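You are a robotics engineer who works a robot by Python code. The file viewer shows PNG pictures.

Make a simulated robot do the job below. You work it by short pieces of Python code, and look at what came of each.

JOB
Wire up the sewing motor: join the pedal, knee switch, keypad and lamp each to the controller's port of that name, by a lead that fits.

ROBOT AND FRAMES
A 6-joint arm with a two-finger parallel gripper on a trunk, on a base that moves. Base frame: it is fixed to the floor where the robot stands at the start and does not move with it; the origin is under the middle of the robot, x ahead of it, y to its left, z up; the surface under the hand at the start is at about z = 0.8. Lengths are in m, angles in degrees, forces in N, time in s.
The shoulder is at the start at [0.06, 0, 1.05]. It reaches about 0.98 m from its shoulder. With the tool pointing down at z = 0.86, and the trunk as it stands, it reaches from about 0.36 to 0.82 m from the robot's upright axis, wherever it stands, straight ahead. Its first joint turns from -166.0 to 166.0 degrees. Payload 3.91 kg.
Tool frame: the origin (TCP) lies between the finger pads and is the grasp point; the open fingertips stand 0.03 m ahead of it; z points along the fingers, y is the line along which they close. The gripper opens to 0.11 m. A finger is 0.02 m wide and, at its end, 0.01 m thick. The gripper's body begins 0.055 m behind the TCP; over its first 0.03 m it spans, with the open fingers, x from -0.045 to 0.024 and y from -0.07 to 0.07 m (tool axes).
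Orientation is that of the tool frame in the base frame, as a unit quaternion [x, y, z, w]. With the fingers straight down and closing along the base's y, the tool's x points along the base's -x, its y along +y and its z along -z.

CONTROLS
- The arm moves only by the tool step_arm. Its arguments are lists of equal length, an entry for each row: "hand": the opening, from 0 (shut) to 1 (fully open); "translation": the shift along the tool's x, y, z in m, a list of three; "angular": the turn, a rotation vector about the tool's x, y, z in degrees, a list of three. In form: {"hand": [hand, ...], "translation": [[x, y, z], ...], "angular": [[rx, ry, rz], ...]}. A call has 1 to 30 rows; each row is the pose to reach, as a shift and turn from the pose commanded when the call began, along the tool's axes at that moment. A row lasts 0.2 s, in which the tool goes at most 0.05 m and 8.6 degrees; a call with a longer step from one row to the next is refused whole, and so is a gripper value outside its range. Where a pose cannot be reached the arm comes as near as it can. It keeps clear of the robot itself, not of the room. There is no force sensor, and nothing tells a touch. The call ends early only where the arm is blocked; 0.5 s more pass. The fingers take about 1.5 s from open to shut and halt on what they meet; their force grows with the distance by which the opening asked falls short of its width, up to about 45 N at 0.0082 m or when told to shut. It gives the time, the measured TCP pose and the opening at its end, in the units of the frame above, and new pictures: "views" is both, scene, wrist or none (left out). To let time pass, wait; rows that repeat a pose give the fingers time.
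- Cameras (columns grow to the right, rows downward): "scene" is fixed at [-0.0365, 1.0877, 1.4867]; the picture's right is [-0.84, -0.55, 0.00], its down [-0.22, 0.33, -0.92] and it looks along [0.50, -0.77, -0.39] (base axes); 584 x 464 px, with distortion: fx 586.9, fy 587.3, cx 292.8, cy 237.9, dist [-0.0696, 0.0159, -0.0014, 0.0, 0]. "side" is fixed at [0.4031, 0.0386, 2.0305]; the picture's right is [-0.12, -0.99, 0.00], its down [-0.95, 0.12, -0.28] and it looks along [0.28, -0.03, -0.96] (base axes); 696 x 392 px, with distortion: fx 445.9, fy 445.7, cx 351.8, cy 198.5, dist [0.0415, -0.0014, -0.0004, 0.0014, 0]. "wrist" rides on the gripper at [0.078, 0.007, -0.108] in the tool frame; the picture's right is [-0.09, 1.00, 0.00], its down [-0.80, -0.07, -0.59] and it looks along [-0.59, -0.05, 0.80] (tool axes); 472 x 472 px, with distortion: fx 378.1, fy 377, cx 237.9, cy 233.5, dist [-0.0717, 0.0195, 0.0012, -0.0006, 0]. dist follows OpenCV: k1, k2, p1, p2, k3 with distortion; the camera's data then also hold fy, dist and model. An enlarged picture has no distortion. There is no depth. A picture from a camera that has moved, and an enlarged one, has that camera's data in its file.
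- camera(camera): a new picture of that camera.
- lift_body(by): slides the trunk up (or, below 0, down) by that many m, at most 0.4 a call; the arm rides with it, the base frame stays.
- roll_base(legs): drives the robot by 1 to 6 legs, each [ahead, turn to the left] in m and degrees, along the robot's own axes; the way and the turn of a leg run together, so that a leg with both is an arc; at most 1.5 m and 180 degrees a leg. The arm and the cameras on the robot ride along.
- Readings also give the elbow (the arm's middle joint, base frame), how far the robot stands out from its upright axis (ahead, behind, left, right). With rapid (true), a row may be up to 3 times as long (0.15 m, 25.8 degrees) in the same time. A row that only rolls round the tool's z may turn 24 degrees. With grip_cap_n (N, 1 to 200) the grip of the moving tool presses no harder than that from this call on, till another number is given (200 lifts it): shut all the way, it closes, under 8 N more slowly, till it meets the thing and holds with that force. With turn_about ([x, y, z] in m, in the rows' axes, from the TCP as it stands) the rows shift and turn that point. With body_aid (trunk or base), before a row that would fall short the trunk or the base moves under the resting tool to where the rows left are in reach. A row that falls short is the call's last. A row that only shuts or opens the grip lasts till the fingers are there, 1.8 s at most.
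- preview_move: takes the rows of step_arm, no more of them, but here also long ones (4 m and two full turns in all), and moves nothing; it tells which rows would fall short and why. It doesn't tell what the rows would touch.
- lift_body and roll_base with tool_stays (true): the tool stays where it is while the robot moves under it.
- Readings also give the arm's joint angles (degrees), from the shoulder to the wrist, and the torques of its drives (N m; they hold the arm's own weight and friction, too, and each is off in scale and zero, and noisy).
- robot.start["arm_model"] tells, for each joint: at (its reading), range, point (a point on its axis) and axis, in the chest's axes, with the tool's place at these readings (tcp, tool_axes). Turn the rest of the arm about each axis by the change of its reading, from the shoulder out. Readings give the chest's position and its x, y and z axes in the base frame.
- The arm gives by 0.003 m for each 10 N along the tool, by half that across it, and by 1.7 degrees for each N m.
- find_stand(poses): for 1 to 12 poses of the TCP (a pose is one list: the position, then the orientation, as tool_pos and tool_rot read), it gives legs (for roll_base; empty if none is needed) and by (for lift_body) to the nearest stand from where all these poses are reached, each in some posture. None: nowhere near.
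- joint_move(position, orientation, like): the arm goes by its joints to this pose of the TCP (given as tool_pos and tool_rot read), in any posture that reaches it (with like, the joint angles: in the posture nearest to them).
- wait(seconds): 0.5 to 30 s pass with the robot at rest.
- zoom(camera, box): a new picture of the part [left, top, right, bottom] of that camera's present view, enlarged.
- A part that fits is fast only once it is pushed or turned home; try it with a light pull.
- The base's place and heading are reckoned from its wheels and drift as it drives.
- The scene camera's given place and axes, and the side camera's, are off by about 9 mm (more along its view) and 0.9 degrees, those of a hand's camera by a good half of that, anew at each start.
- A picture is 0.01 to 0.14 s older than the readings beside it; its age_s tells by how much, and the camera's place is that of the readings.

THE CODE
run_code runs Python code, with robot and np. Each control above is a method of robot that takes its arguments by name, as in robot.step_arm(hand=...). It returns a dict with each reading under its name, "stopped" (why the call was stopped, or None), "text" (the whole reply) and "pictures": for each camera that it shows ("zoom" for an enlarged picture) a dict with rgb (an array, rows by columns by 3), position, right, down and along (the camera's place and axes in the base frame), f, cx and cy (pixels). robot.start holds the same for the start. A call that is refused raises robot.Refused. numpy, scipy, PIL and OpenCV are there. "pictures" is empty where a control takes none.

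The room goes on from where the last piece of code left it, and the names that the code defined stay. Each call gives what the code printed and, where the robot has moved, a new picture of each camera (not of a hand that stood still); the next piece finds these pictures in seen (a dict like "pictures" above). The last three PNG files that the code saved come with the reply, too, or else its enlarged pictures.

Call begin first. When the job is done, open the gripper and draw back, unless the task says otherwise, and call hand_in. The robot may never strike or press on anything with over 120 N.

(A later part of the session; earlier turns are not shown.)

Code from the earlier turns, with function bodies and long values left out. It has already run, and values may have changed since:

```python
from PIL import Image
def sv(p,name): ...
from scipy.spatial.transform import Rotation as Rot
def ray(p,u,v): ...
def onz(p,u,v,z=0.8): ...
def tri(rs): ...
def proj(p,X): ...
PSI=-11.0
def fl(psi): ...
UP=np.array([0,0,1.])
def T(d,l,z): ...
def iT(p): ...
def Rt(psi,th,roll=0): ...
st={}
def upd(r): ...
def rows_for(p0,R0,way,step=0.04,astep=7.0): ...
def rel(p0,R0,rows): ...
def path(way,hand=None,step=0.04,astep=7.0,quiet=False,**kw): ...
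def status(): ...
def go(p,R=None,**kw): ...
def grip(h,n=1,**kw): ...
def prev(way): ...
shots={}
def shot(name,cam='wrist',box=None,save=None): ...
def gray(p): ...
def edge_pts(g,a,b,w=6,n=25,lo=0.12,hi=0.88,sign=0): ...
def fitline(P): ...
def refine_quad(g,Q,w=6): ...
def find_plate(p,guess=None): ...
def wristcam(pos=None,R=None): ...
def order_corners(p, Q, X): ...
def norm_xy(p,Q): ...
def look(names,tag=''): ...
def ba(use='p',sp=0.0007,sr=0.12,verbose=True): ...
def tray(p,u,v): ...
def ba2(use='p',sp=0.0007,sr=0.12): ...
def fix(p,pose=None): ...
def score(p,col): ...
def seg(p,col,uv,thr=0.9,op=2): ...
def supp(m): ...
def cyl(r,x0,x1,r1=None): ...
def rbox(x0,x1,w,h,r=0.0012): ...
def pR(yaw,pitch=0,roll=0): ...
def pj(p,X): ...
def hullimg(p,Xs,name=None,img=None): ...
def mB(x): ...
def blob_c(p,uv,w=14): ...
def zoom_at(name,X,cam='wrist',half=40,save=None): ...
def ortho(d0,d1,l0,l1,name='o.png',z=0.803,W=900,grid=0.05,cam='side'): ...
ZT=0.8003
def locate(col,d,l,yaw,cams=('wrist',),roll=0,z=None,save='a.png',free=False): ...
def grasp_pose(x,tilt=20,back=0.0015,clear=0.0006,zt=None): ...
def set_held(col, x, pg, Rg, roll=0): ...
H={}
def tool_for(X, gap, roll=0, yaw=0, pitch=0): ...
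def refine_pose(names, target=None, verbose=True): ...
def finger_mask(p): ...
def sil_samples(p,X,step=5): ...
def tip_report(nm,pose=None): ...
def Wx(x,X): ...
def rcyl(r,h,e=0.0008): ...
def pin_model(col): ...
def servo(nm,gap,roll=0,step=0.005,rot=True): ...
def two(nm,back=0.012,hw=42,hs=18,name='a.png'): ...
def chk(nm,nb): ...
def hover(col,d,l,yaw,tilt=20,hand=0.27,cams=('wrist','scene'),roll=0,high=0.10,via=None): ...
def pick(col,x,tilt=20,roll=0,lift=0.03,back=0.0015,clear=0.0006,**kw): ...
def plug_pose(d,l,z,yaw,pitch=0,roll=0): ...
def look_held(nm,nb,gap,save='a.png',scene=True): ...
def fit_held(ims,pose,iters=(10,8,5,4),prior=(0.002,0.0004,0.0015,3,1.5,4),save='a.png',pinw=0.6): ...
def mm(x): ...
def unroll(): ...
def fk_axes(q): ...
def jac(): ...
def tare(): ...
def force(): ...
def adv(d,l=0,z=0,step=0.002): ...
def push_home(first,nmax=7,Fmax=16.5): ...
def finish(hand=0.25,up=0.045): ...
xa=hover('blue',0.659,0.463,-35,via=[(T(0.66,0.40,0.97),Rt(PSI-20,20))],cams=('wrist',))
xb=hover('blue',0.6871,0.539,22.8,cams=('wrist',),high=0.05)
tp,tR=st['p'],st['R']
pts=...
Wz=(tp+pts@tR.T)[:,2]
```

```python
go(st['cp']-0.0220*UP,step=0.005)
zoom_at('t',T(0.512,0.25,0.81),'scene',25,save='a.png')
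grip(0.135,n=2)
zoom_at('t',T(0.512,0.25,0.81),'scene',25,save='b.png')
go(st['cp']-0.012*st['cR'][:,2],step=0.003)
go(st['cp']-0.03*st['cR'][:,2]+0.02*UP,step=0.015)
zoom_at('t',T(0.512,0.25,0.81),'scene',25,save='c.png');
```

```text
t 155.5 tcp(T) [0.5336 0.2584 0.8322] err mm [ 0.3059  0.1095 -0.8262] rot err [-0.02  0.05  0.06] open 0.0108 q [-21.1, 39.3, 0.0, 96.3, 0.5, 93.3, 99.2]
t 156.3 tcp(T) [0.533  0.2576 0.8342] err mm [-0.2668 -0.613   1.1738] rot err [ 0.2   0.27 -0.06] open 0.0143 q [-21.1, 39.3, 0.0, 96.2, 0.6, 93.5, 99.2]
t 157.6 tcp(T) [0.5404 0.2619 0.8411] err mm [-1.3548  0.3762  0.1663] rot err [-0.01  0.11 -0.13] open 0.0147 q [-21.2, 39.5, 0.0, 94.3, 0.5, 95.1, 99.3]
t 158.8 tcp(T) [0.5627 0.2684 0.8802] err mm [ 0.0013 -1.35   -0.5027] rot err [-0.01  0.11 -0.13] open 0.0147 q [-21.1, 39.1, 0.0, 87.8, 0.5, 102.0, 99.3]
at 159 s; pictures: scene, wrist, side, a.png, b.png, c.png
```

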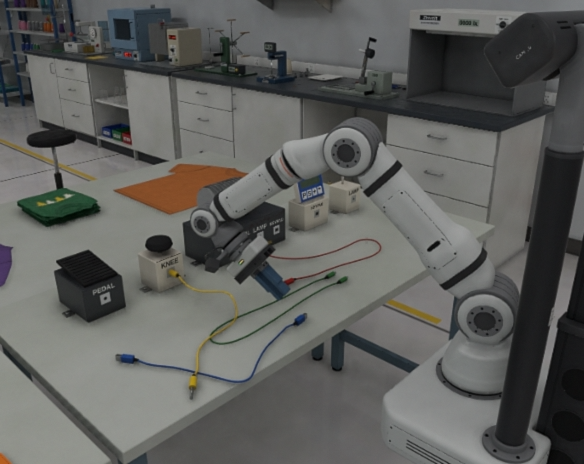

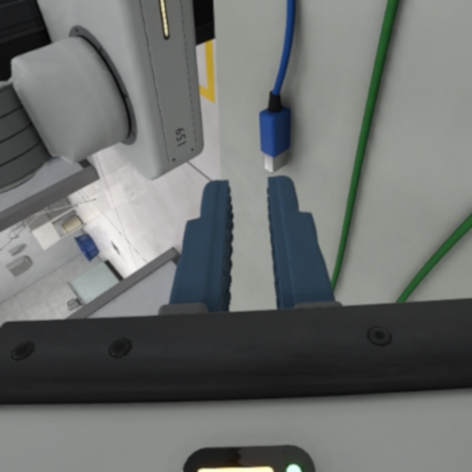

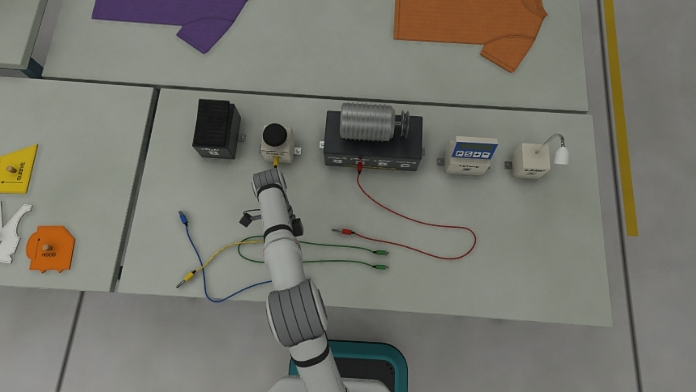

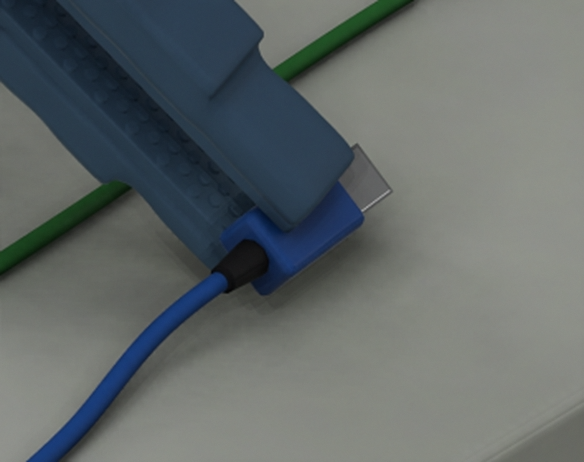

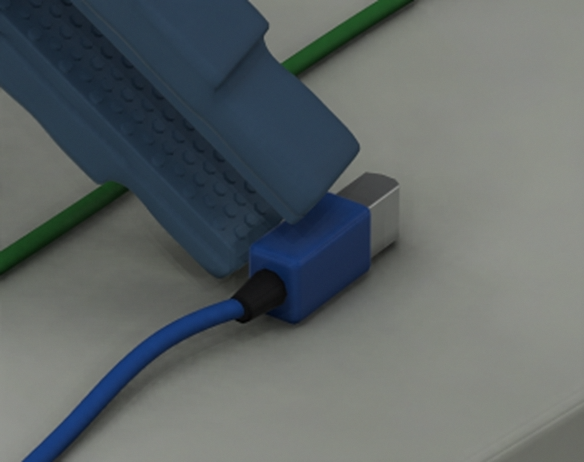

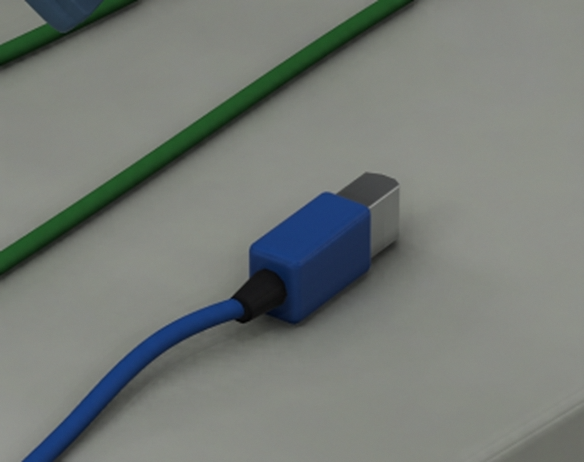

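```python
go(T(0.52,0.26,0.90),Rt(PSI-82,10),astep=6)
grip(0.27)
go(T(0.506,0.255,0.865),Rt(PSI-82,10))
xb=locate('blue',0.506,0.25,-82,cams=('wrist','scene'))
def tip_pose(d,l,h,yaw,tilt=0,roll=0):
    R=Rt(PSI+yaw,tilt,roll); return T(d,l,ZT+h)-0.03*R[:,2],R
def topple(x,side,dist=0.016,h=0.0115,start=0.004):
    # side=+1: push toward the plug's left
    f,l=fl(x[3]); c=np.array([x[0],x[1],0])
    a=c-side*l*(0.0056+0.0105+start); b=c+side*l*(dist-0.0056-0.0105)
    go(*tip_pose(a[0],a[1],0.04,x[3]),hand=0.0,quiet=True); grip(0.0)
    go(*tip_pose(a[0],a[1],h,x[3]),step=0.008)
    go(*tip_pose(b[0],b[1],h,x[3]),step=0.003)
topple(xb,+1)
zoom_at('t',T(*xb[:3]),'scene',25,save='b.png')
go(st['cp']+0.03*UP,step=0.006)
zoom_at('t',T(*xb[:3]),'scene',25,save='c.png');
```

```text
t 160.9 tcp(T) [0.5203 0.2596 0.9005] err mm [ 0.3349 -0.4467  0.5   ] rot err [ 0.35  0.13 -0.02] open 0.0147 q [-27.0, 9.6, 0.0, 119.9, -11.2, 54.4, 116.7]
t 161.6 tcp(T) [0.5209 0.2588 0.9002] err mm [ 0.8802 -1.1557  0.2   ] rot err [ 0.35  0.13 -0.02] open 0.0299 q [-27.0, 9.5, 0.0, 120.0, -11.2, 54.4, 116.6]
t 162.3 tcp(T) [0.5062 0.2535 0.8642] err mm [ 0.2211 -1.45   -0.8   ] rot err [ 0.34 -0.03 -0.01] open 0.0299 q [-27.2, 11.0, 0.0, 124.8, -12.3, 48.2, 118.5]
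blue at [  0.5068   0.2491   0.807  -81.8908   0.1275   0.9979   1.0005   0.989 ] res px 1.436882028885071
t 163.5 tcp(T) [0.4885 0.2458 0.87  ] err mm [ 1.5876 -0.4705 -0.3   ] rot err [ 0.16 -0.17 -0.19] open 0.0003 q [-22.4, 6.2, 0.0, 129.5, 0.1, 44.1, 105.2]
t 164.8 tcp(T) [0.486  0.245  0.8416] err mm [-0.9074 -1.2611 -0.2   ] rot err [ 0.16 -0.17 -0.19] open 0.0003 q [-22.4, 9.2, 0.0, 131.4, 0.1, 39.2, 105.2]
t 166.7 tcp(T) [0.5054 0.2499 0.8427] err mm [-1.2848  0.8137  0.9   ] rot err [ 0.16 -0.17 -0.19] open 0.0003 q [-21.6, 11.5, 0.0, 128.1, 0.1, 40.2, 104.4]
t 168.1 tcp(T) [0.5075 0.2495 0.8729] err mm [0.8311 0.41   1.1   ] rot err [ 0.16 -0.17 -0.19] open 0.0003 q [-21.6, 8.4, 0.0, 126.3, 0.1, 45.1, 104.4]
at 168 s; pictures: scene, wrist, side, a.png, b.png, c.png
```

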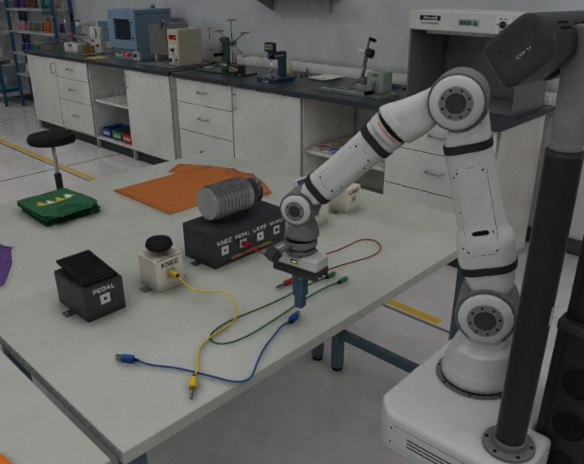

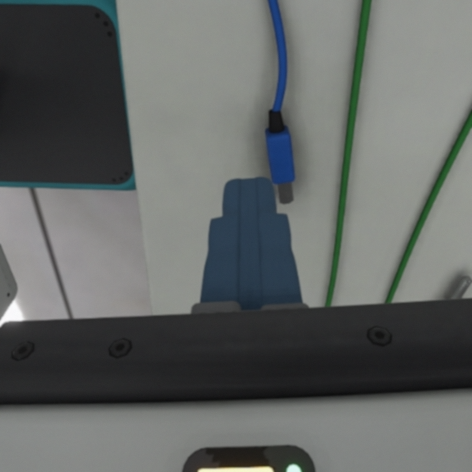

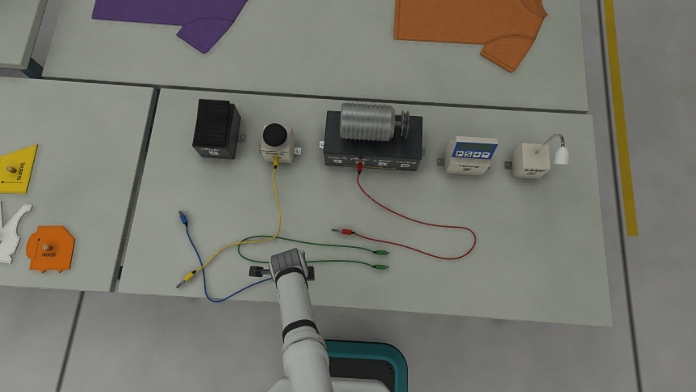

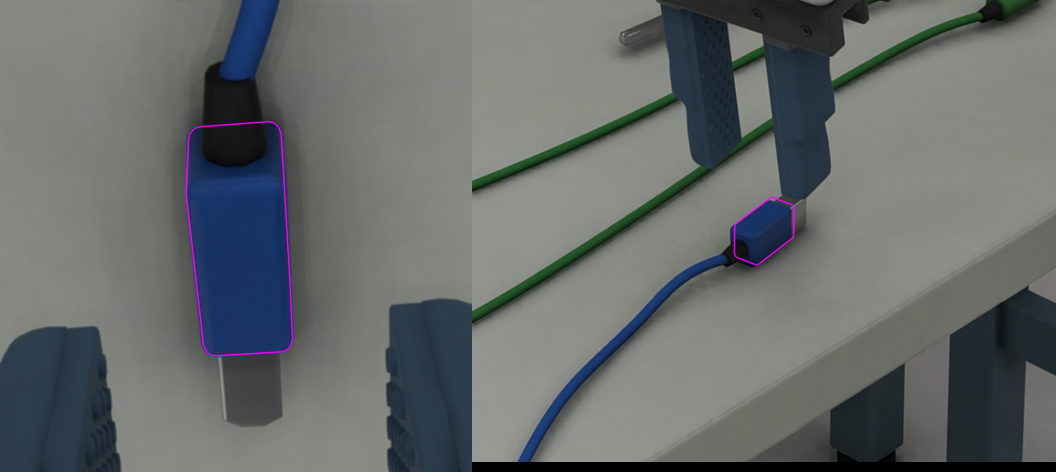

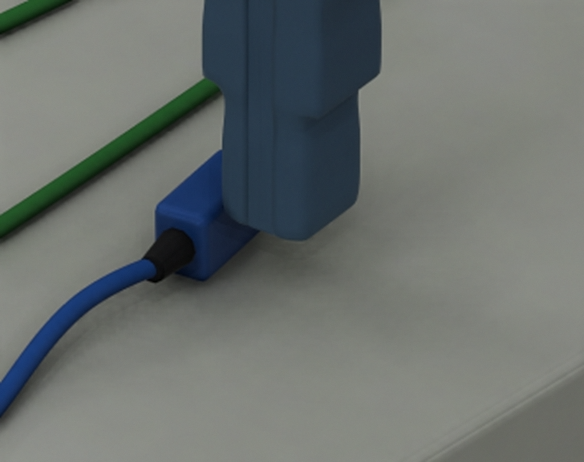

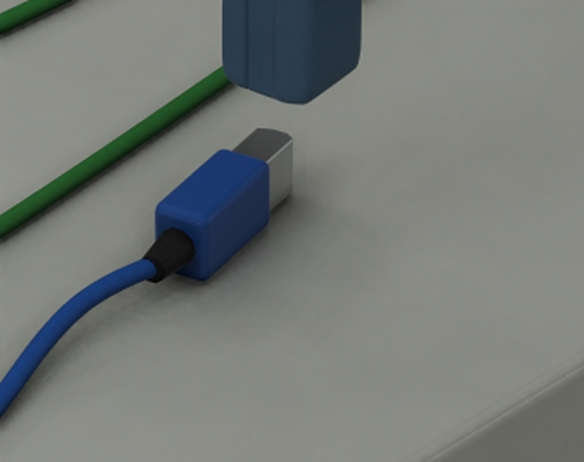

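```python
grip(0.27)
go(T(0.522,0.258,0.868),Rt(PSI-82,10))
xb=locate('blue',0.522,0.251,-80,cams=('wrist','scene'))
def corner_pose(pt,yaw,tilt):
    R=Rt(PSI+yaw,tilt); return np.asarray(pt)-R@np.array([0.0097,0,0.03]),R
def roll_path(x,side,press=0.0012,tilt=22):
    # side=+1 rolls toward the plug's left, -1 toward its right
    f,l=fl(PSI+x[3]); r=side*l; piv=T(x[0],x[1],ZT)+0.0055*r
    yaw=x[3]-side*90
    pts=[(-3,35),(-3,18),(-3,15),(6.3,15),(13.9,13.2),(18,11.0),(20.5,9.4)]
    return [corner_pose(piv+a/1000*r+(b/1000-(press if i>1 else 0))*UP,yaw,tilt) for i,(a,b) in enumerate(pts)]
W=roll_path(xb,-1)
prev(W)
go(st['cp']+0.03*UP,hand=0.0,quiet=True); go(W[0][0]+0.02*UP,W[0][1],astep=6); path(W[:2],step=0.01); tare()
go(*W[2],step=0.001); print(force())
zoom_at('t',T(*xb[:3]),'scene',25,save='b.png')
go(*W[3],step=0.002); print(force())
zoom_at('t',T(*xb[:3]),'scene',25,save='c.png');
```

```text
t 168.8 tcp(T) [0.5076 0.2495 0.8728] err mm [0.9293 0.4291 1.    ] rot err [ 0.16 -0.17 -0.19] open 0.0301 q [-21.6, 8.5, 0.0, 126.3, 0.1, 45.1, 104.4]
t 169.8 tcp(T) [0.5213 0.2588 0.8687] err mm [-0.7081  0.8225  0.7   ] rot err [-0.06  0.06 -0.01] open 0.0301 q [-26.9, 12.6, 0.0, 121.8, -12.5, 49.7, 118.2]
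blue at [  0.522    0.2544   0.8072 -76.4035  -0.7827   0.9935   0.9932   1.9493] res px 1.6773284433737832
every row is in reach
t 174.6 tcp(T) [0.518  0.2534 0.8871] err mm [0.616  0.1481 0.3508] rot err [ 0.08  0.08 -0.01] open 0.0 q [-23.6, 0.3, 0.0, 136.2, -10.3, 22.1, 19.5]
t 175.8 tcp(T) [0.5184 0.2532 0.8508] err mm [ 1.0659 -0.0701  1.0508] rot err [0.06 0.1  0.1 ] open 0.0 q [-23.6, 4.9, 0.0, 138.7, -14.9, 15.3, 24.4]
t 176.9 tcp(T) [0.5175 0.2541 0.8469] err mm [0.1689 0.8762 1.3508] rot err [ 0.19 -0.03  0.01] open 0.0 q [-23.6, 5.4, 0.0, 138.9, -15.6, 14.6, 25.2]
[ 1.4011  0.3686 -4.432 ]
t 178.2 tcp(T) [0.5089 0.251  0.8447] err mm [ 0.5426 -0.0482 -0.8492] rot err [ 0.19 -0.03  0.01] open 0.0 q [-23.9, 4.4, 0.0, 140.3, -16.5, 14.3, 26.3]
[ 1.2614 -0.2178 -2.1178]
at 178 s; pictures: scene, wrist, side, a.png, b.png, c.png
```

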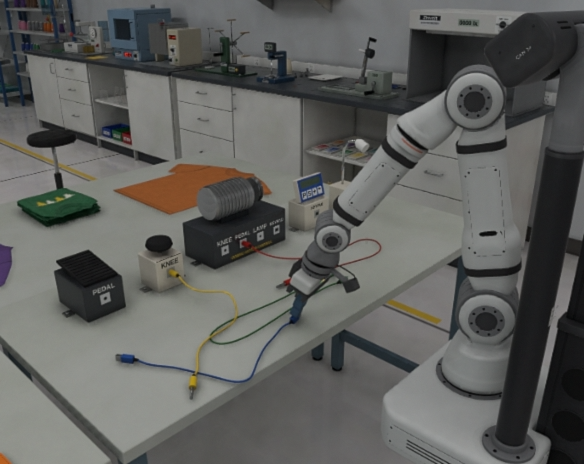

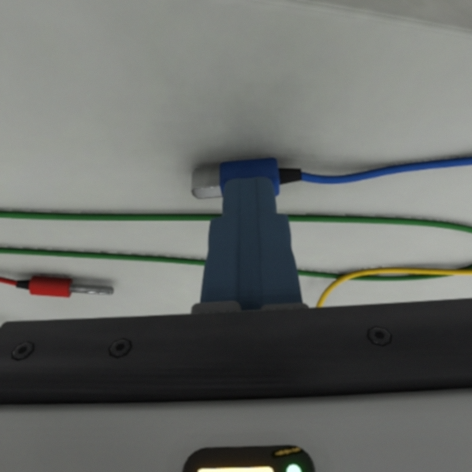

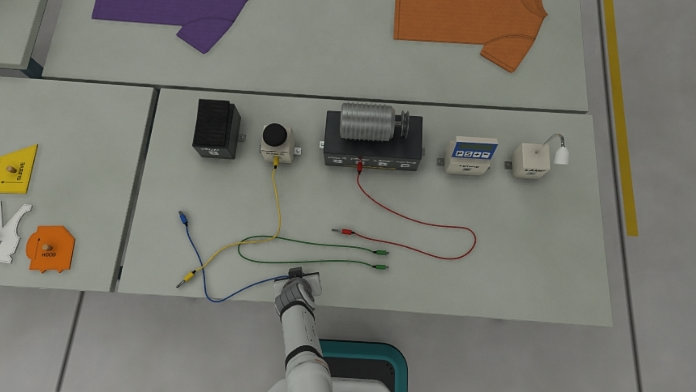

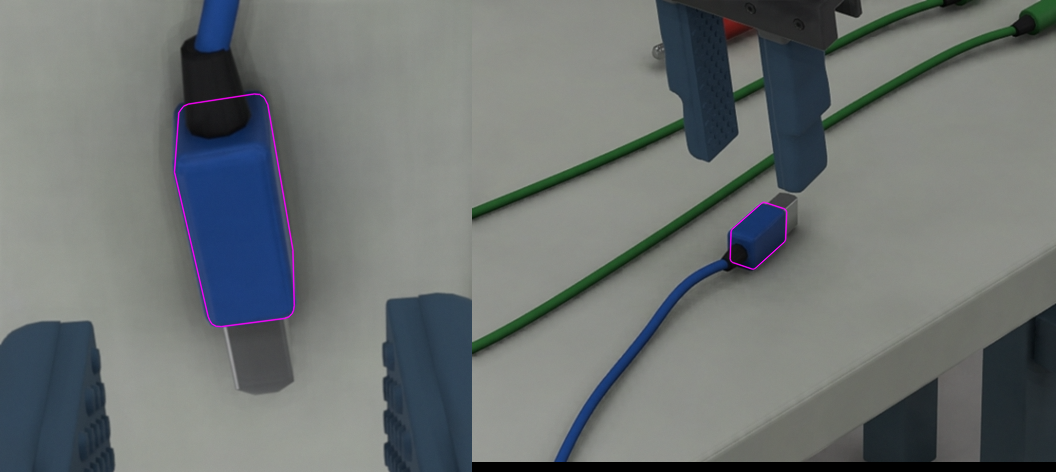

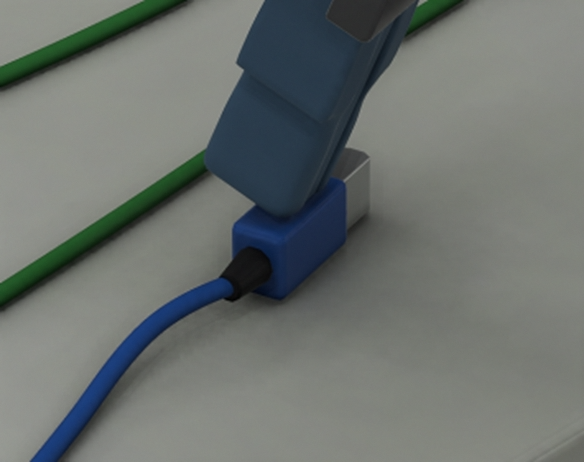

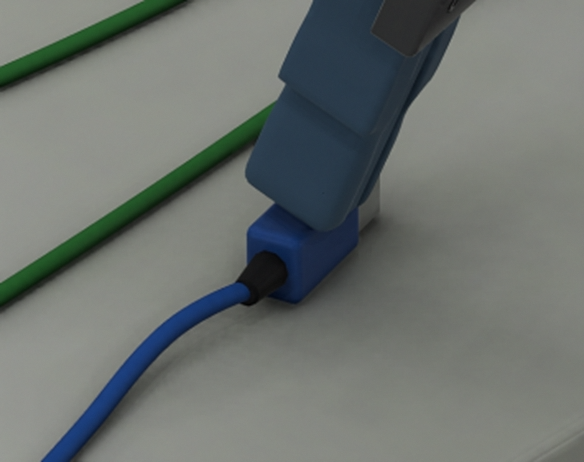

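```python
p=zoom_at('t',T(*xb[:3])+0.004*UP,'scene',12)
q=zoom_at('t2',T(*xb[:3])+0.004*UP,'wrist',55)
Image.fromarray(np.hstack([(255*(np.asarray(p['rgb'])/255.)**0.6).astype(np.uint8),(255*(np.asarray(q['rgb'])[:462]/255.)**0.6).astype(np.uint8)])).save('a.png')
print(iT(st['p']+st['R']@np.array([0.0097,0,0.03])))
```

```text
[0.511  0.2516 0.8133]
at 178 s; pictures: a.png
```

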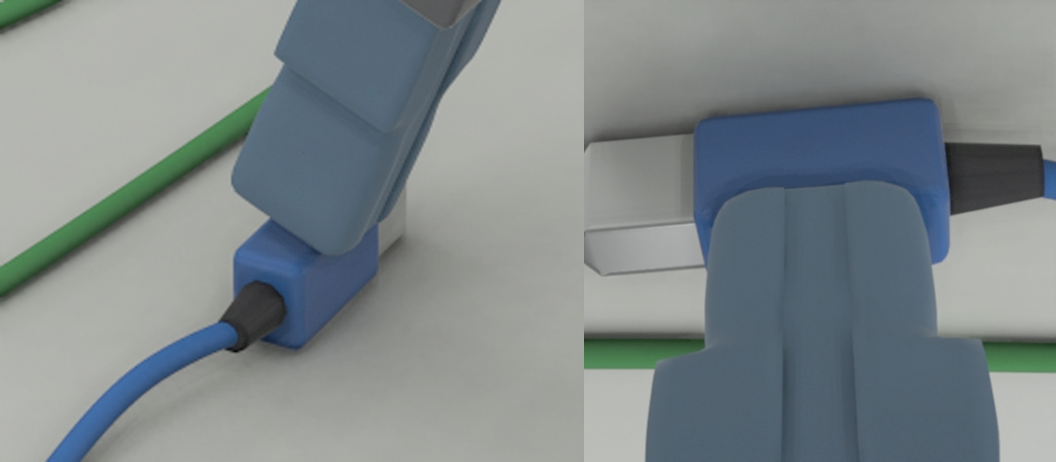

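```python
go(st['cp']+0.04*UP,step=0.01)
xb=hover('blue',0.5195,0.2544,-76,tilt=10,high=0.05)
def shallow_pick(x,g=0.0055,lift=0.02):
    R=Rt(PSI+x[3],0); p=T(x[0],x[1],ZT+0.015-g+0.03)
    go(p+0.015*UP,R,quiet=True); go(p,R,step=0.004); grip(0.0,grip_cap_n=25)
    xx=x.copy(); xx[2]=ZT+0.0075; xx[4]=0; set_held('blue',xx,p,R)
    go(p+lift*UP,R,step=0.007)
shallow_pick(xb)
pose=(st['p'],st['R']); cen=pose[0]+pose[1]@H['c']
zoom_at('iw',cen,'wrist',55); zoom_at('is',cen,'scene',20)
print(H['c'])
c,Rh,xx=fit_held([fix(shots['iw'],pose),fix(shots['is'])],pose,save='b.png'); print(c)
```

```text
t 179.4 tcp(T) [0.5066 0.2516 0.8861] err mm [-1.7097  0.5327  0.5508] rot err [ 0.08  0.1  -0.01] open 0.0 q [-24.1, -0.9, 0.0, 137.8, -11.0, 21.9, 20.7]
t 183.0 tcp(T) [0.5166 0.2619 0.8594] err mm [-1.2556  0.9775  2.2714] rot err [-0.06 -0.2   0.27] open 0.0301 q [-27.7, 12.8, 0.0, 123.7, -13.6, 46.7, 113.9]
blue at [  0.5188   0.2528   0.808  -74.6336   0.6924   1.0002   1.0064   0.5336] res px 1.9747462953619164
t 185.0 tcp(T) [0.5193 0.2534 0.8398] err mm [ 0.4416  0.6477 -0.    ] rot err [-0.08  0.08 -0.07] open 0.0301 q [-21.5, 13.4, 0.0, 125.9, -0.1, 40.8, 97.0]
t 186.6 tcp(T) [0.5185 0.2528 0.84  ] err mm [-0.3464 -0.0148  0.2   ] rot err [-0.08  0.08 -0.07] open 0.0107 q [-21.5, 13.3, 0.0, 126.0, -0.1, 40.8, 97.0]
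t 187.7 tcp(T) [0.5195 0.2526 0.8595] err mm [ 0.6133 -0.2358 -0.3   ] rot err [-0.08  0.08 -0.07] open 0.0107 q [-21.5, 11.3, 0.0, 124.9, -0.1, 43.9, 97.0]
[0.    0.    0.032]
held shift mm [ 0.07  0.12 -1.64] roll,pitch,yaw [-1.68 -1.33 -0.01] n 41 79 med res pin 1.04 body 0.58 0.08
[-0.0001  0.0001  0.0336]
at 188 s; pictures: scene, wrist, side, a.png, b.png
```

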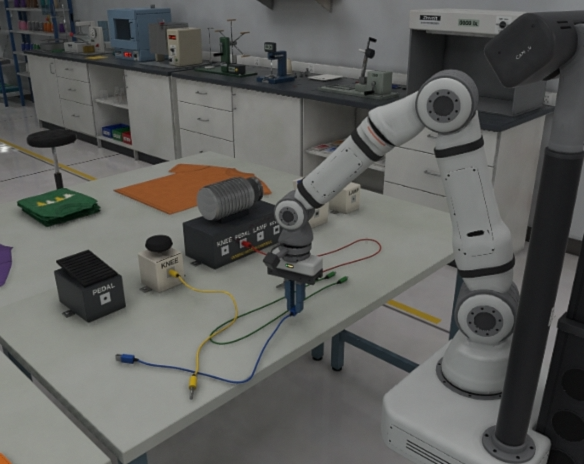

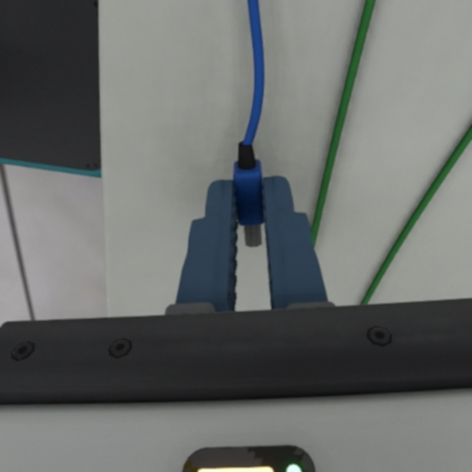

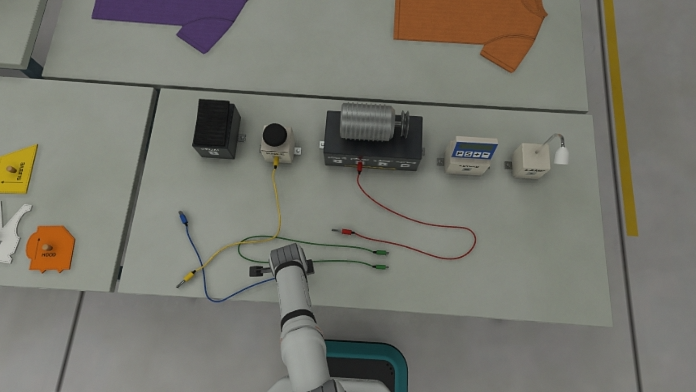

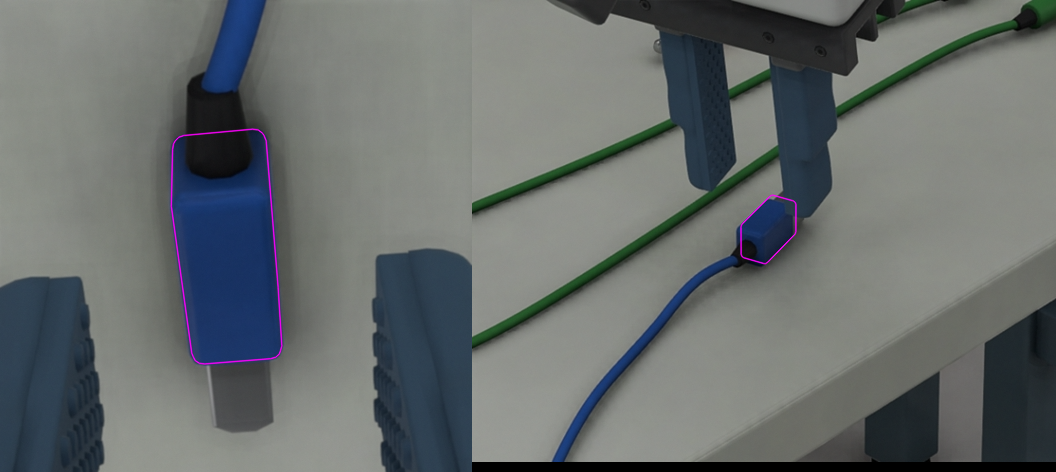

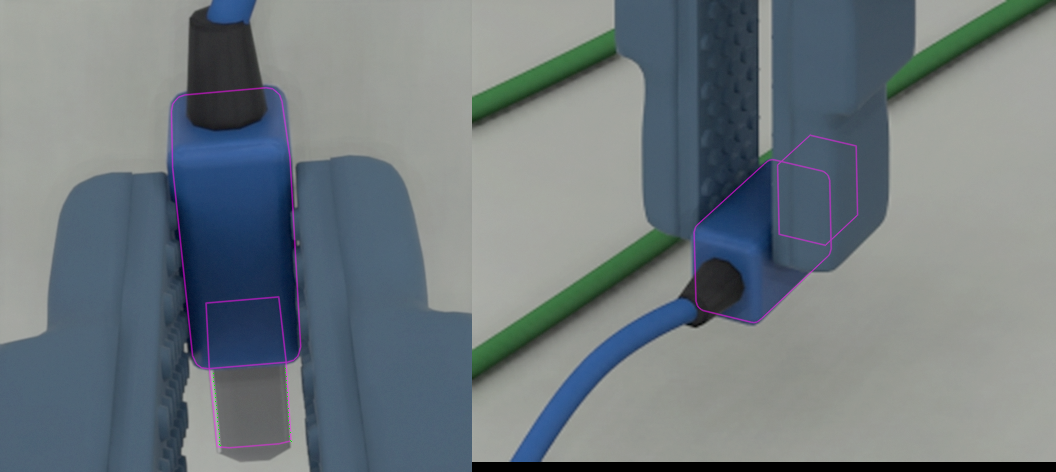

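```python
H['c']=np.array([0,0,0.0333])
go(*plug_pose(0.512,0.253,0.835,-76,0,-52),step=0.02,astep=5)
Wz=(st['p']+pts@st['R'].T)[:,2]-(0.835-0.8090); print('after lowering: body low',Wz[:8].min(),'rail low',Wz[8:12].min(),'finger low',Wz[12:].min())
go(*plug_pose(0.512,0.253,0.813,-76,0,-52),step=0.005); tare()
go(*plug_pose(0.512,0.253,0.8090,-76,0,-52),step=0.002); print(force())
zoom_at('t',T(0.512,0.25,0.815),'scene',25,save='a.png')
zoom_at('t',T(0.56,0.25,0.83),'scene',60,save='b.png');
```

```text
t 190.4 tcp(T) [0.5379 0.2601 0.8563] err mm [0.4882 0.7766 0.7985] rot err [-0.14 -0.14  0.04] open 0.0107 q [-19.1, 39.1, 0.0, 93.8, 4.6, 98.8, 94.4]
after lowering: body low 0.809145173400948 rail low 0.8109040770911027 finger low 0.7995580306567313
t 191.7 tcp(T) [0.5367 0.259  0.8345] err mm [-0.7144 -0.374   0.9985] rot err [-0.1   0.04  0.12] open 0.0107 q [-19.1, 41.1, 0.0, 94.3, 4.6, 96.4, 94.2]
t 192.3 tcp(T) [0.5376 0.2593 0.8316] err mm [ 0.1309 -0.0059  2.0985] rot err [-0.1   0.04  0.12] open 0.0107 q [-19.1, 41.4, 0.0, 94.3, 4.6, 96.2, 94.2]
[ 1.2854  0.5879 -2.0868]
at 192 s; pictures: scene, wrist, side, a.png, b.png
```

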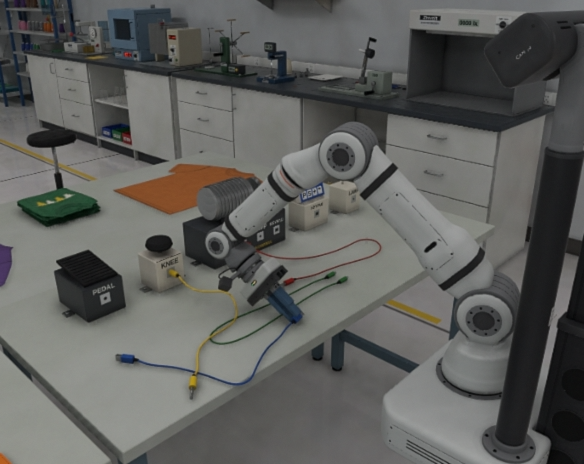

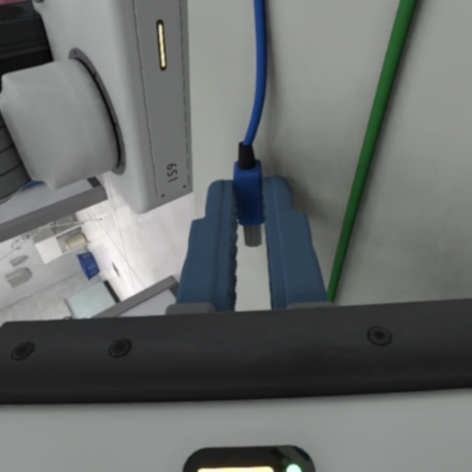

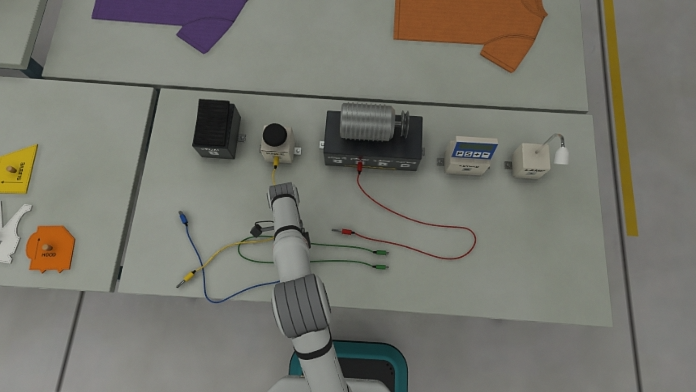

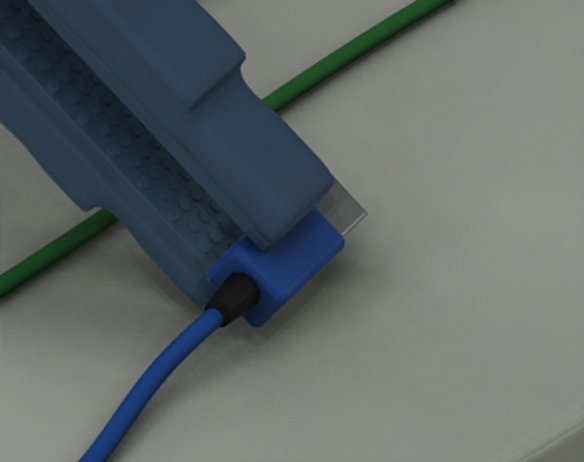

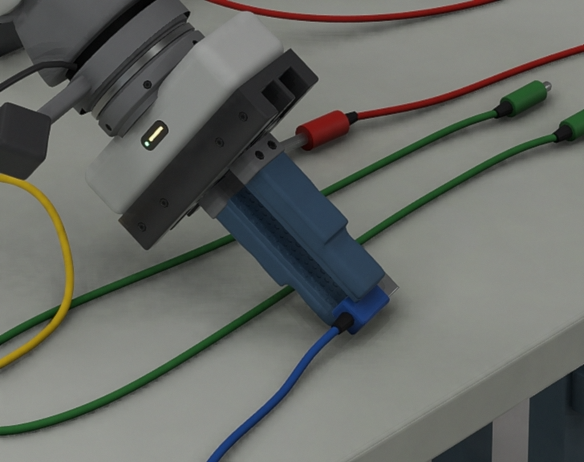

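```python
go(st['cp']-0.0005*UP,step=0.002); print(force())
grip(0.135,n=3,grip_cap_n=200); print(force())
zoom_at('t',T(0.512,0.25,0.812),'scene',20,save='a.png')
go(st['cp']-0.008*st['cR'][:,2]-0.001*UP,step=0.002)
zoom_at('t',T(0.512,0.25,0.812),'scene',20,save='b.png')
go(st['cp']-0.03*st['cR'][:,2]+0.02*UP,step=0.012)
zoom_at('t',T(0.512,0.25,0.812),'scene',20,save='c.png');
```

```text
t 192.8 tcp(T) [0.5377 0.2594 0.8316] err mm [0.2291 0.0132 2.5985] rot err [-0.1   0.11 -0.07] open 0.0107 q [-19.1, 41.5, 0.0, 94.2, 4.6, 96.3, 94.1]
[ 1.4146  0.7462 -2.858 ]
t 193.6 tcp(T) [0.538  0.2594 0.8331] err mm [0.5236 0.0704 4.0985] rot err [0.03 0.55 0.04] open 0.0139 q [-19.0, 41.6, 0.0, 94.1, 4.6, 96.7, 94.1]
[ 3.259   0.7827 -8.3418]
t 194.7 tcp(T) [0.5433 0.2607 0.8321] err mm [-0.2324 -0.2089 -0.8268] rot err [-0.14  0.22  0.04] open 0.015 q [-19.1, 42.1, 0.0, 92.6, 4.6, 97.3, 94.2]
t 195.9 tcp(T) [0.5673 0.2668 0.8731] err mm [0.7894 0.2574 1.7033] rot err [-0.07  0.08  0.01] open 0.0152 q [-18.8, 41.4, 0.0, 86.4, 4.5, 104.0, 94.6]
at 196 s; pictures: scene, wrist, side, a.png, b.png, c.png
```

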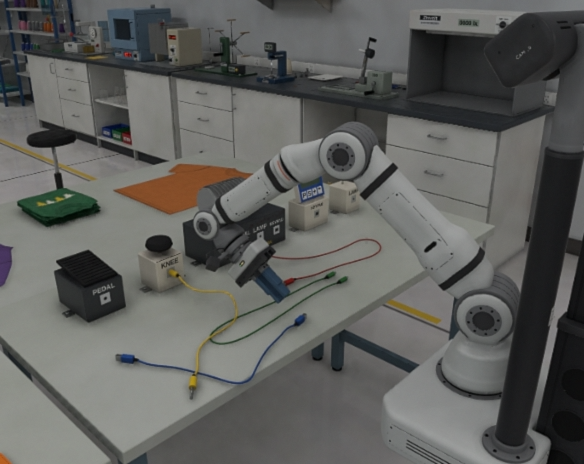

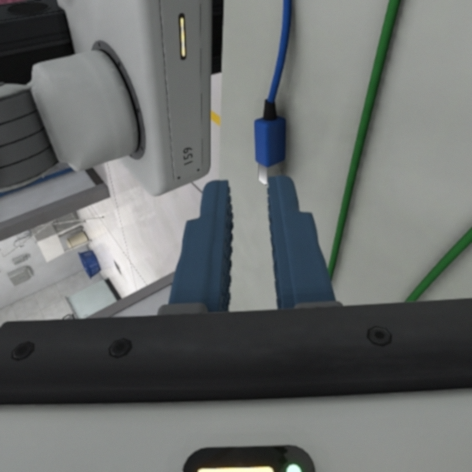

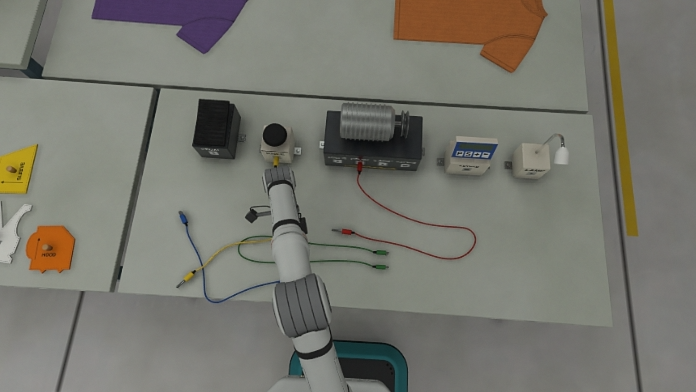

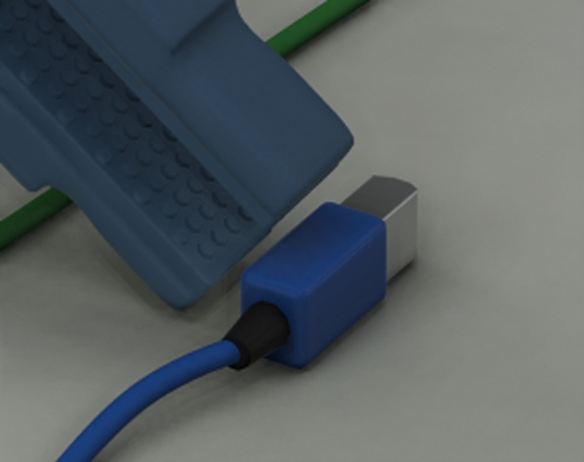

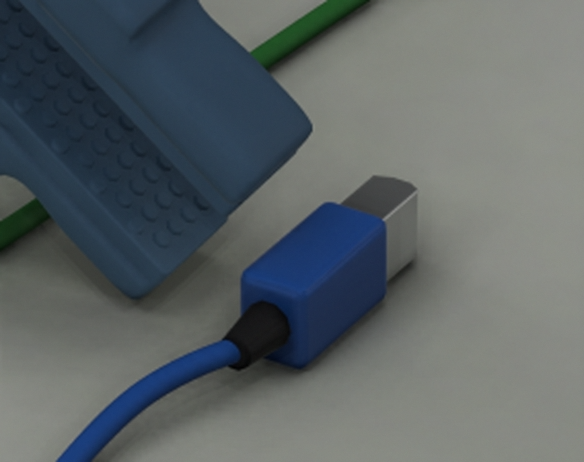

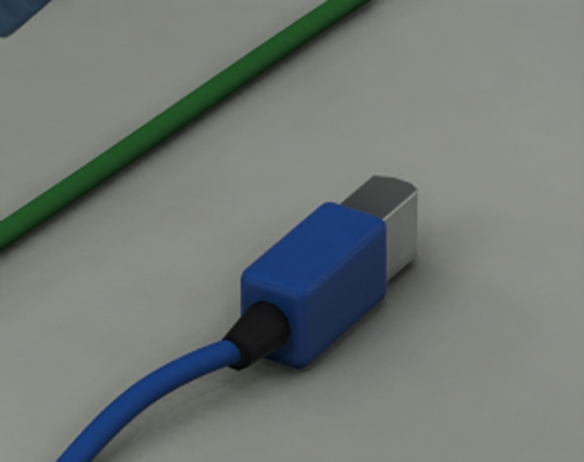

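```python
go(T(0.55,0.30,0.95),Rt(PSI-50,15),astep=6)
ortho(0.42,0.88,0.30,0.72,'b.png',W=600,cam='scene')
xy2=hover('yellow',0.502,0.559,138,via=[(T(0.56,0.42,0.96),Rt(PSI+40,20))])
```

```text
t 198.5 tcp(T) [0.5499 0.2995 0.9498] err mm [-0.1487 -0.4804 -0.2   ] rot err [ 0.   -0.08 -0.09] open 0.0152 q [-32.3, 9.1, 0.0, 112.4, -17.7, 57.8, 92.5]
t 205.4 tcp(T) [0.5086 0.5508 0.8598] err mm [-2.1854 -0.3749  2.3916] rot err [-0.08 -0.01 -0.07] open 0.0299 q [-43.5, 33.3, 0.0, 92.0, 23.6, 58.4, -106.8]
yellow at [  0.4969   0.554    0.8089 137.5059  -4.284    0.9987   0.9992   1.4337] res px 0.8684709287777523
at 205 s; pictures: scene, wrist, side, b.png, a.png
```

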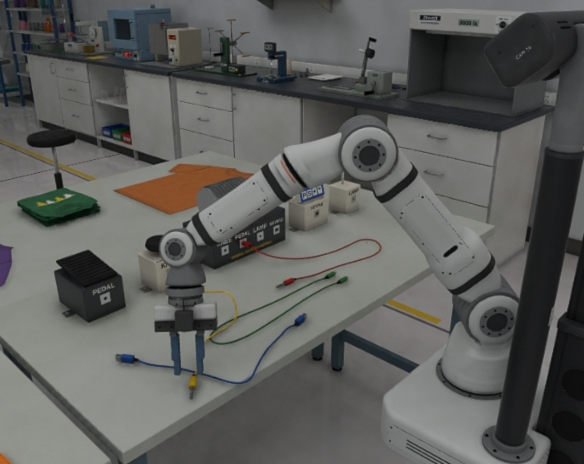

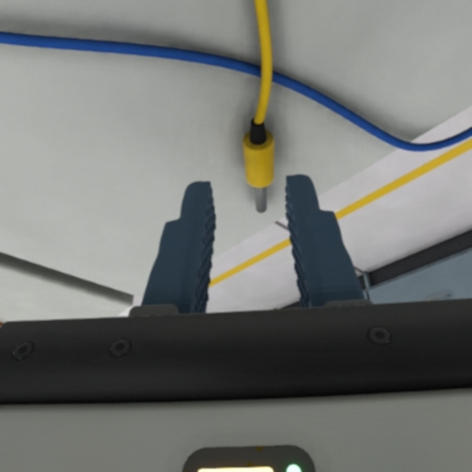

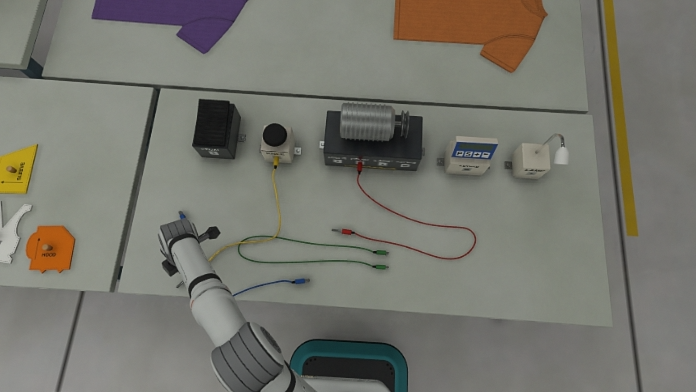

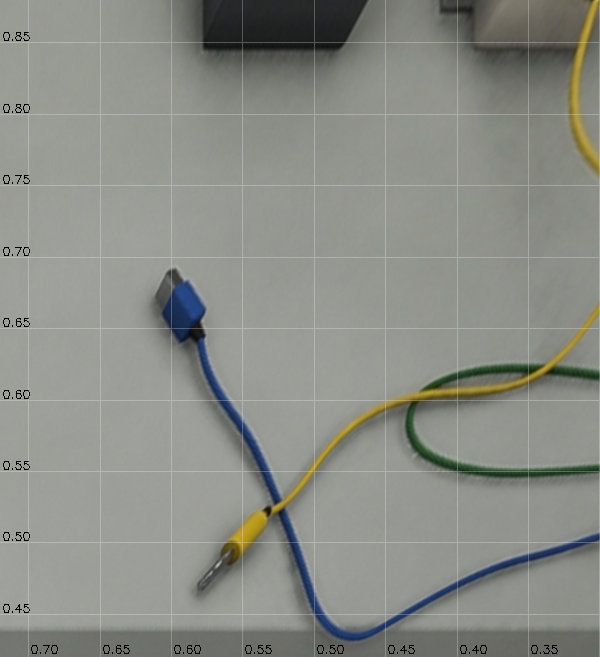

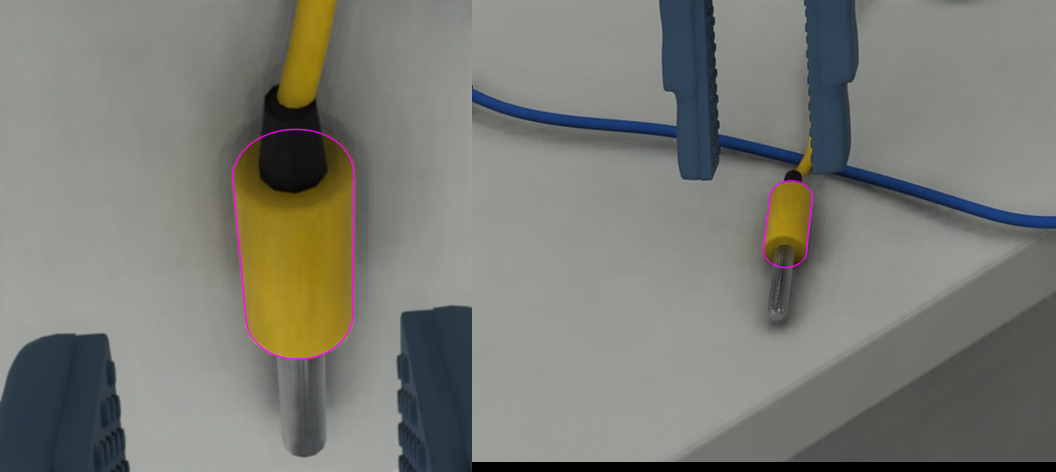

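```python
go(st['cp']+0.04*UP,quiet=True)
Rg=Rt(PSI+xy2[3]-180,0); pg=T(xy2[0],xy2[1],ZT+0.002+0.03)
go(pg+0.05*UP,Rg,astep=8); go(pg+0.012*UP,Rg,quiet=True); go(pg,Rg,step=0.005); grip(0.0)
xx=xy2.copy(); xx[2]=0.808; set_held('yellow',xx,pg,Rg); H['R']=Rg.T@pR(PSI+xy2[3],0)
go(pg+0.05*UP,Rg,step=0.015)
W=[plug_pose(0.50,0.48,0.90,165),plug_pose(0.50,0.38,0.92,200),plug_pose(0.53,0.28,0.92,245),plug_pose(0.60,0.235,0.89,290),plug_pose(0.69,0.225,0.84,325)]
prev(W); path(W,step=0.025,astep=6)
zoom_at('t',T(0.66,0.30,0.84),'scene',90,save='a.png');
```

```text
t 208.3 tcp(T) [0.5034 0.5539 0.8922] err mm [ 6.4582 -0.0654  9.9   ] rot err [ -10.53   13.25 -100.83] open 0.0299 q [-47.3, 34.9, 0.0, 82.3, 11.7, 72.9, -172.5]
t 209.9 tcp(T) [0.4902 0.5542 0.8466] err mm [-6.7391  0.2217 14.3   ] rot err [ -10.54   13.26 -100.94] open 0.0301 q [-48.2, 36.8, 0.0, 86.9, 12.4, 66.3, -172.9]
t 211.0 tcp(T) [0.4902 0.5551 0.8448] err mm [-6.7145  1.1434 12.5   ] rot err [ -11.07   13.39 -101.13] open 0.0 q [-48.2, 37.1, 0.0, 86.6, 12.4, 66.8, -172.8]
t 212.3 tcp(T) [0.5032 0.5536 0.8915] err mm [ 6.3191 -0.398   9.2   ] rot err [ -11.07   13.39 -101.13] open 0.0 q [-47.2, 35.2, 0.0, 82.0, 11.7, 73.3, -172.2]
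would fall short: row 1, 2, 3, 4, 5 (row 1: joint 6 at its end (1 is at the shoulder); short by 0.082 m and 27.0 degrees; another posture of the arm reaches the last pose; with body_aid the robot looks for a place from which the rows are in reach)
t 214.1 tcp(T) [0.4994 0.5592 0.8941] err mm [-190.6177  334.16     29.8   ] rot err [11.22 10.72 71.7 ] open 0.0 q [-48.0, 35.3, 0.0, 81.4, 11.2, 73.4, -172.5]
at 214 s; pictures: scene, wrist, side, a.png
```

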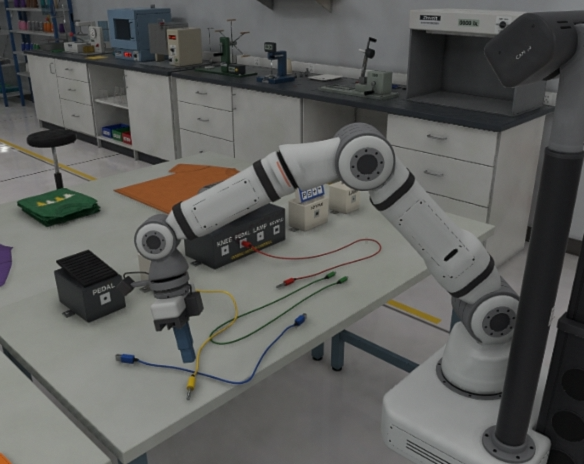

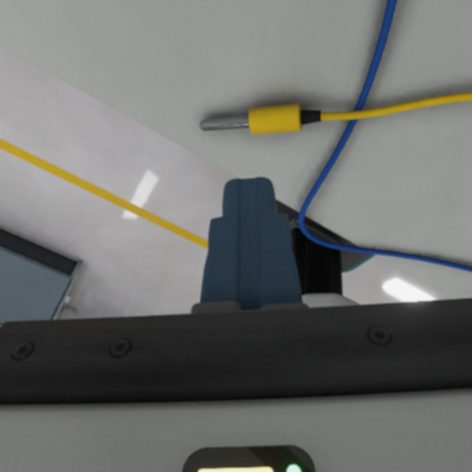

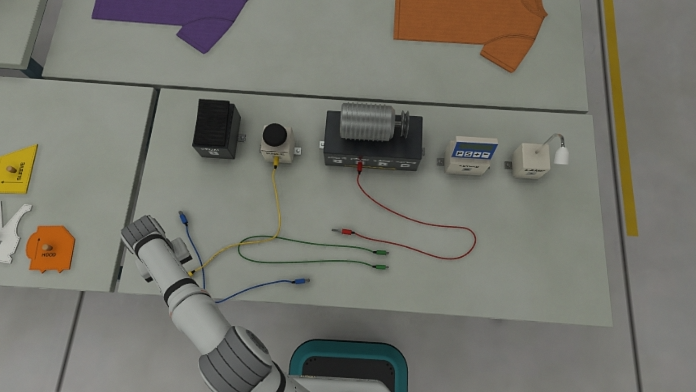

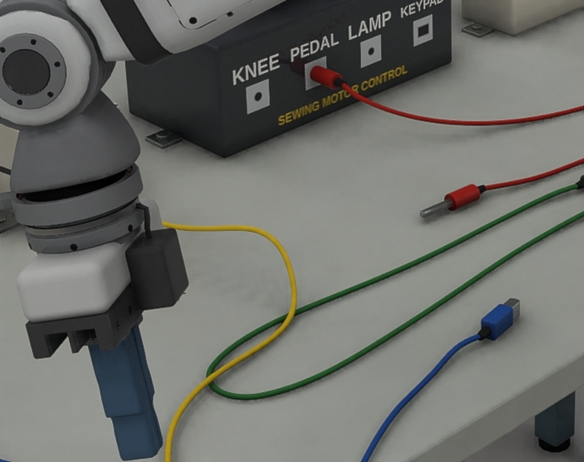

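```python
print(st['r']['text'])
def resync():
    st['cp']=st['p'].copy(); st['cR']=st['R'].copy()
def path(way,hand=None,step=0.04,astep=7.0,quiet=False,tol=0.012,**kw):
    if hand is not None: st['hand']=hand
    way=[(np.array(p,float),R) for p,R in way]
    rows=rows_for(st['cp'],st['cR'],way,step,astep)
    for i in range(0,len(rows),30):
        ch=rows[i:i+30]
        t,a=rel(st['cp'],st['cR'],ch)
        if len(rows)>4 and step>0.006:
            tx=robot.preview_move(hand=[st['hand']]*len(ch),translation=t,angular=a)['text']
            if 'every row is in reach' not in tx: raise RuntimeError('preview: '+tx)
        r=upd(robot.step_arm(hand=[st['hand']]*len(ch),translation=t,angular=a,**kw))
        st['cp'],st['cR']=ch[-1]
        ea=np.degrees(np.linalg.norm(Rot.from_matrix(st['R']@st['cR'].T).as_rotvec()))
        if r['stopped'] or np.linalg.norm(st['p']-st['cp'])>tol or ea>3:
            print(r['text']); status(); resync(); raise RuntimeError('stopped or fell short')
    if not quiet: status()
    return r
resync()
go(st['cp']+0.02*UP,hand=0.27)
path([(T(0.50,0.555,0.92),Rt(PSI+a,0)) for a in (170,100,30,-42.5)],astep=8)
go(T(0.497,0.554,0.86),Rt(PSI-42.5,0))
xy2=locate('yellow',0.497,0.554,137.5,cams=('wrist','scene'))
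```

```text
time_s: 214.1
tool_pos: [0.5969, 0.4536, 0.8941]
tool_rot: [0.966, 0.224, -0.116, -0.05]
opening: 0.0
joint angles: [-48.0, 35.3, 0.0, 81.4, 11.2, 73.4, -172.5]
joint torques: [0.16, -21.63, 0.38, -6.54, 0.27, 0.3, -0.11]
elbow: [0.3712, 0.2326, 1.2237]
out of reach, approached as far as the arm can: row 1 (row 1: joint 6 at its end (1 is at the shoulder); short by 0.013 m and 5.0 degrees)
joints allow a turn about the tool's z of: [340.0, 0.0]
trunk travel left (down, up): [-0.345, 0.265]
robot x, y, heading: [0.1058, 0.0827, -10.4]
stands out: [0.538, 0.26, 0.516, 0.263]
chest position: [0.108, 0.0818, 0.9203]
chest axes: [[0.9841, -0.1775, -0.0002], [0.1775, 0.9841, 0.0001], [0.0002, -0.0001, 1.0]]
t 214.9 tcp(T) [0.4998 0.5595 0.9136] err mm [ 0.4336  0.3899 -0.5   ] rot err [-0.03  0.11  0.01] open 0.03 q [-48.0, 34.3, 0.0, 80.0, 11.1, 75.8, -172.0]
Traceback (most recent call last):
  File "code60", line 24, in <module>
    path([(T(0.50,0.555,0.92),Rt(PSI+a,0)) for a in (170,100,30,-42.5)],astep=8)
    ~~~~^^^^^^^^^^^^^^^^^^^^^^^^^^^^^^^^^^^^^^^^^^^^^^^^^^^^^^^^^^^^^^^^^^^^^^^^
  File "code60", line 14, in path
    if 'every row is in reach' not in tx: raise RuntimeError('preview: '+tx)
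                                          ^^^^^^^^^^^^^^^^^^^^^^^^^^^^^^^^^^
RuntimeError: preview: would fall short: row 25, 26, 27, 28, 29, 30 (row 25: joint 6 at its end (1 is at the shoulder); short by 0.001 m and 172.0 degrees; another posture of the arm reaches the last pose; with body_aid the robot looks for a place from which the rows are in reach)
at 215 s; pictures: scene, wrist, side
```

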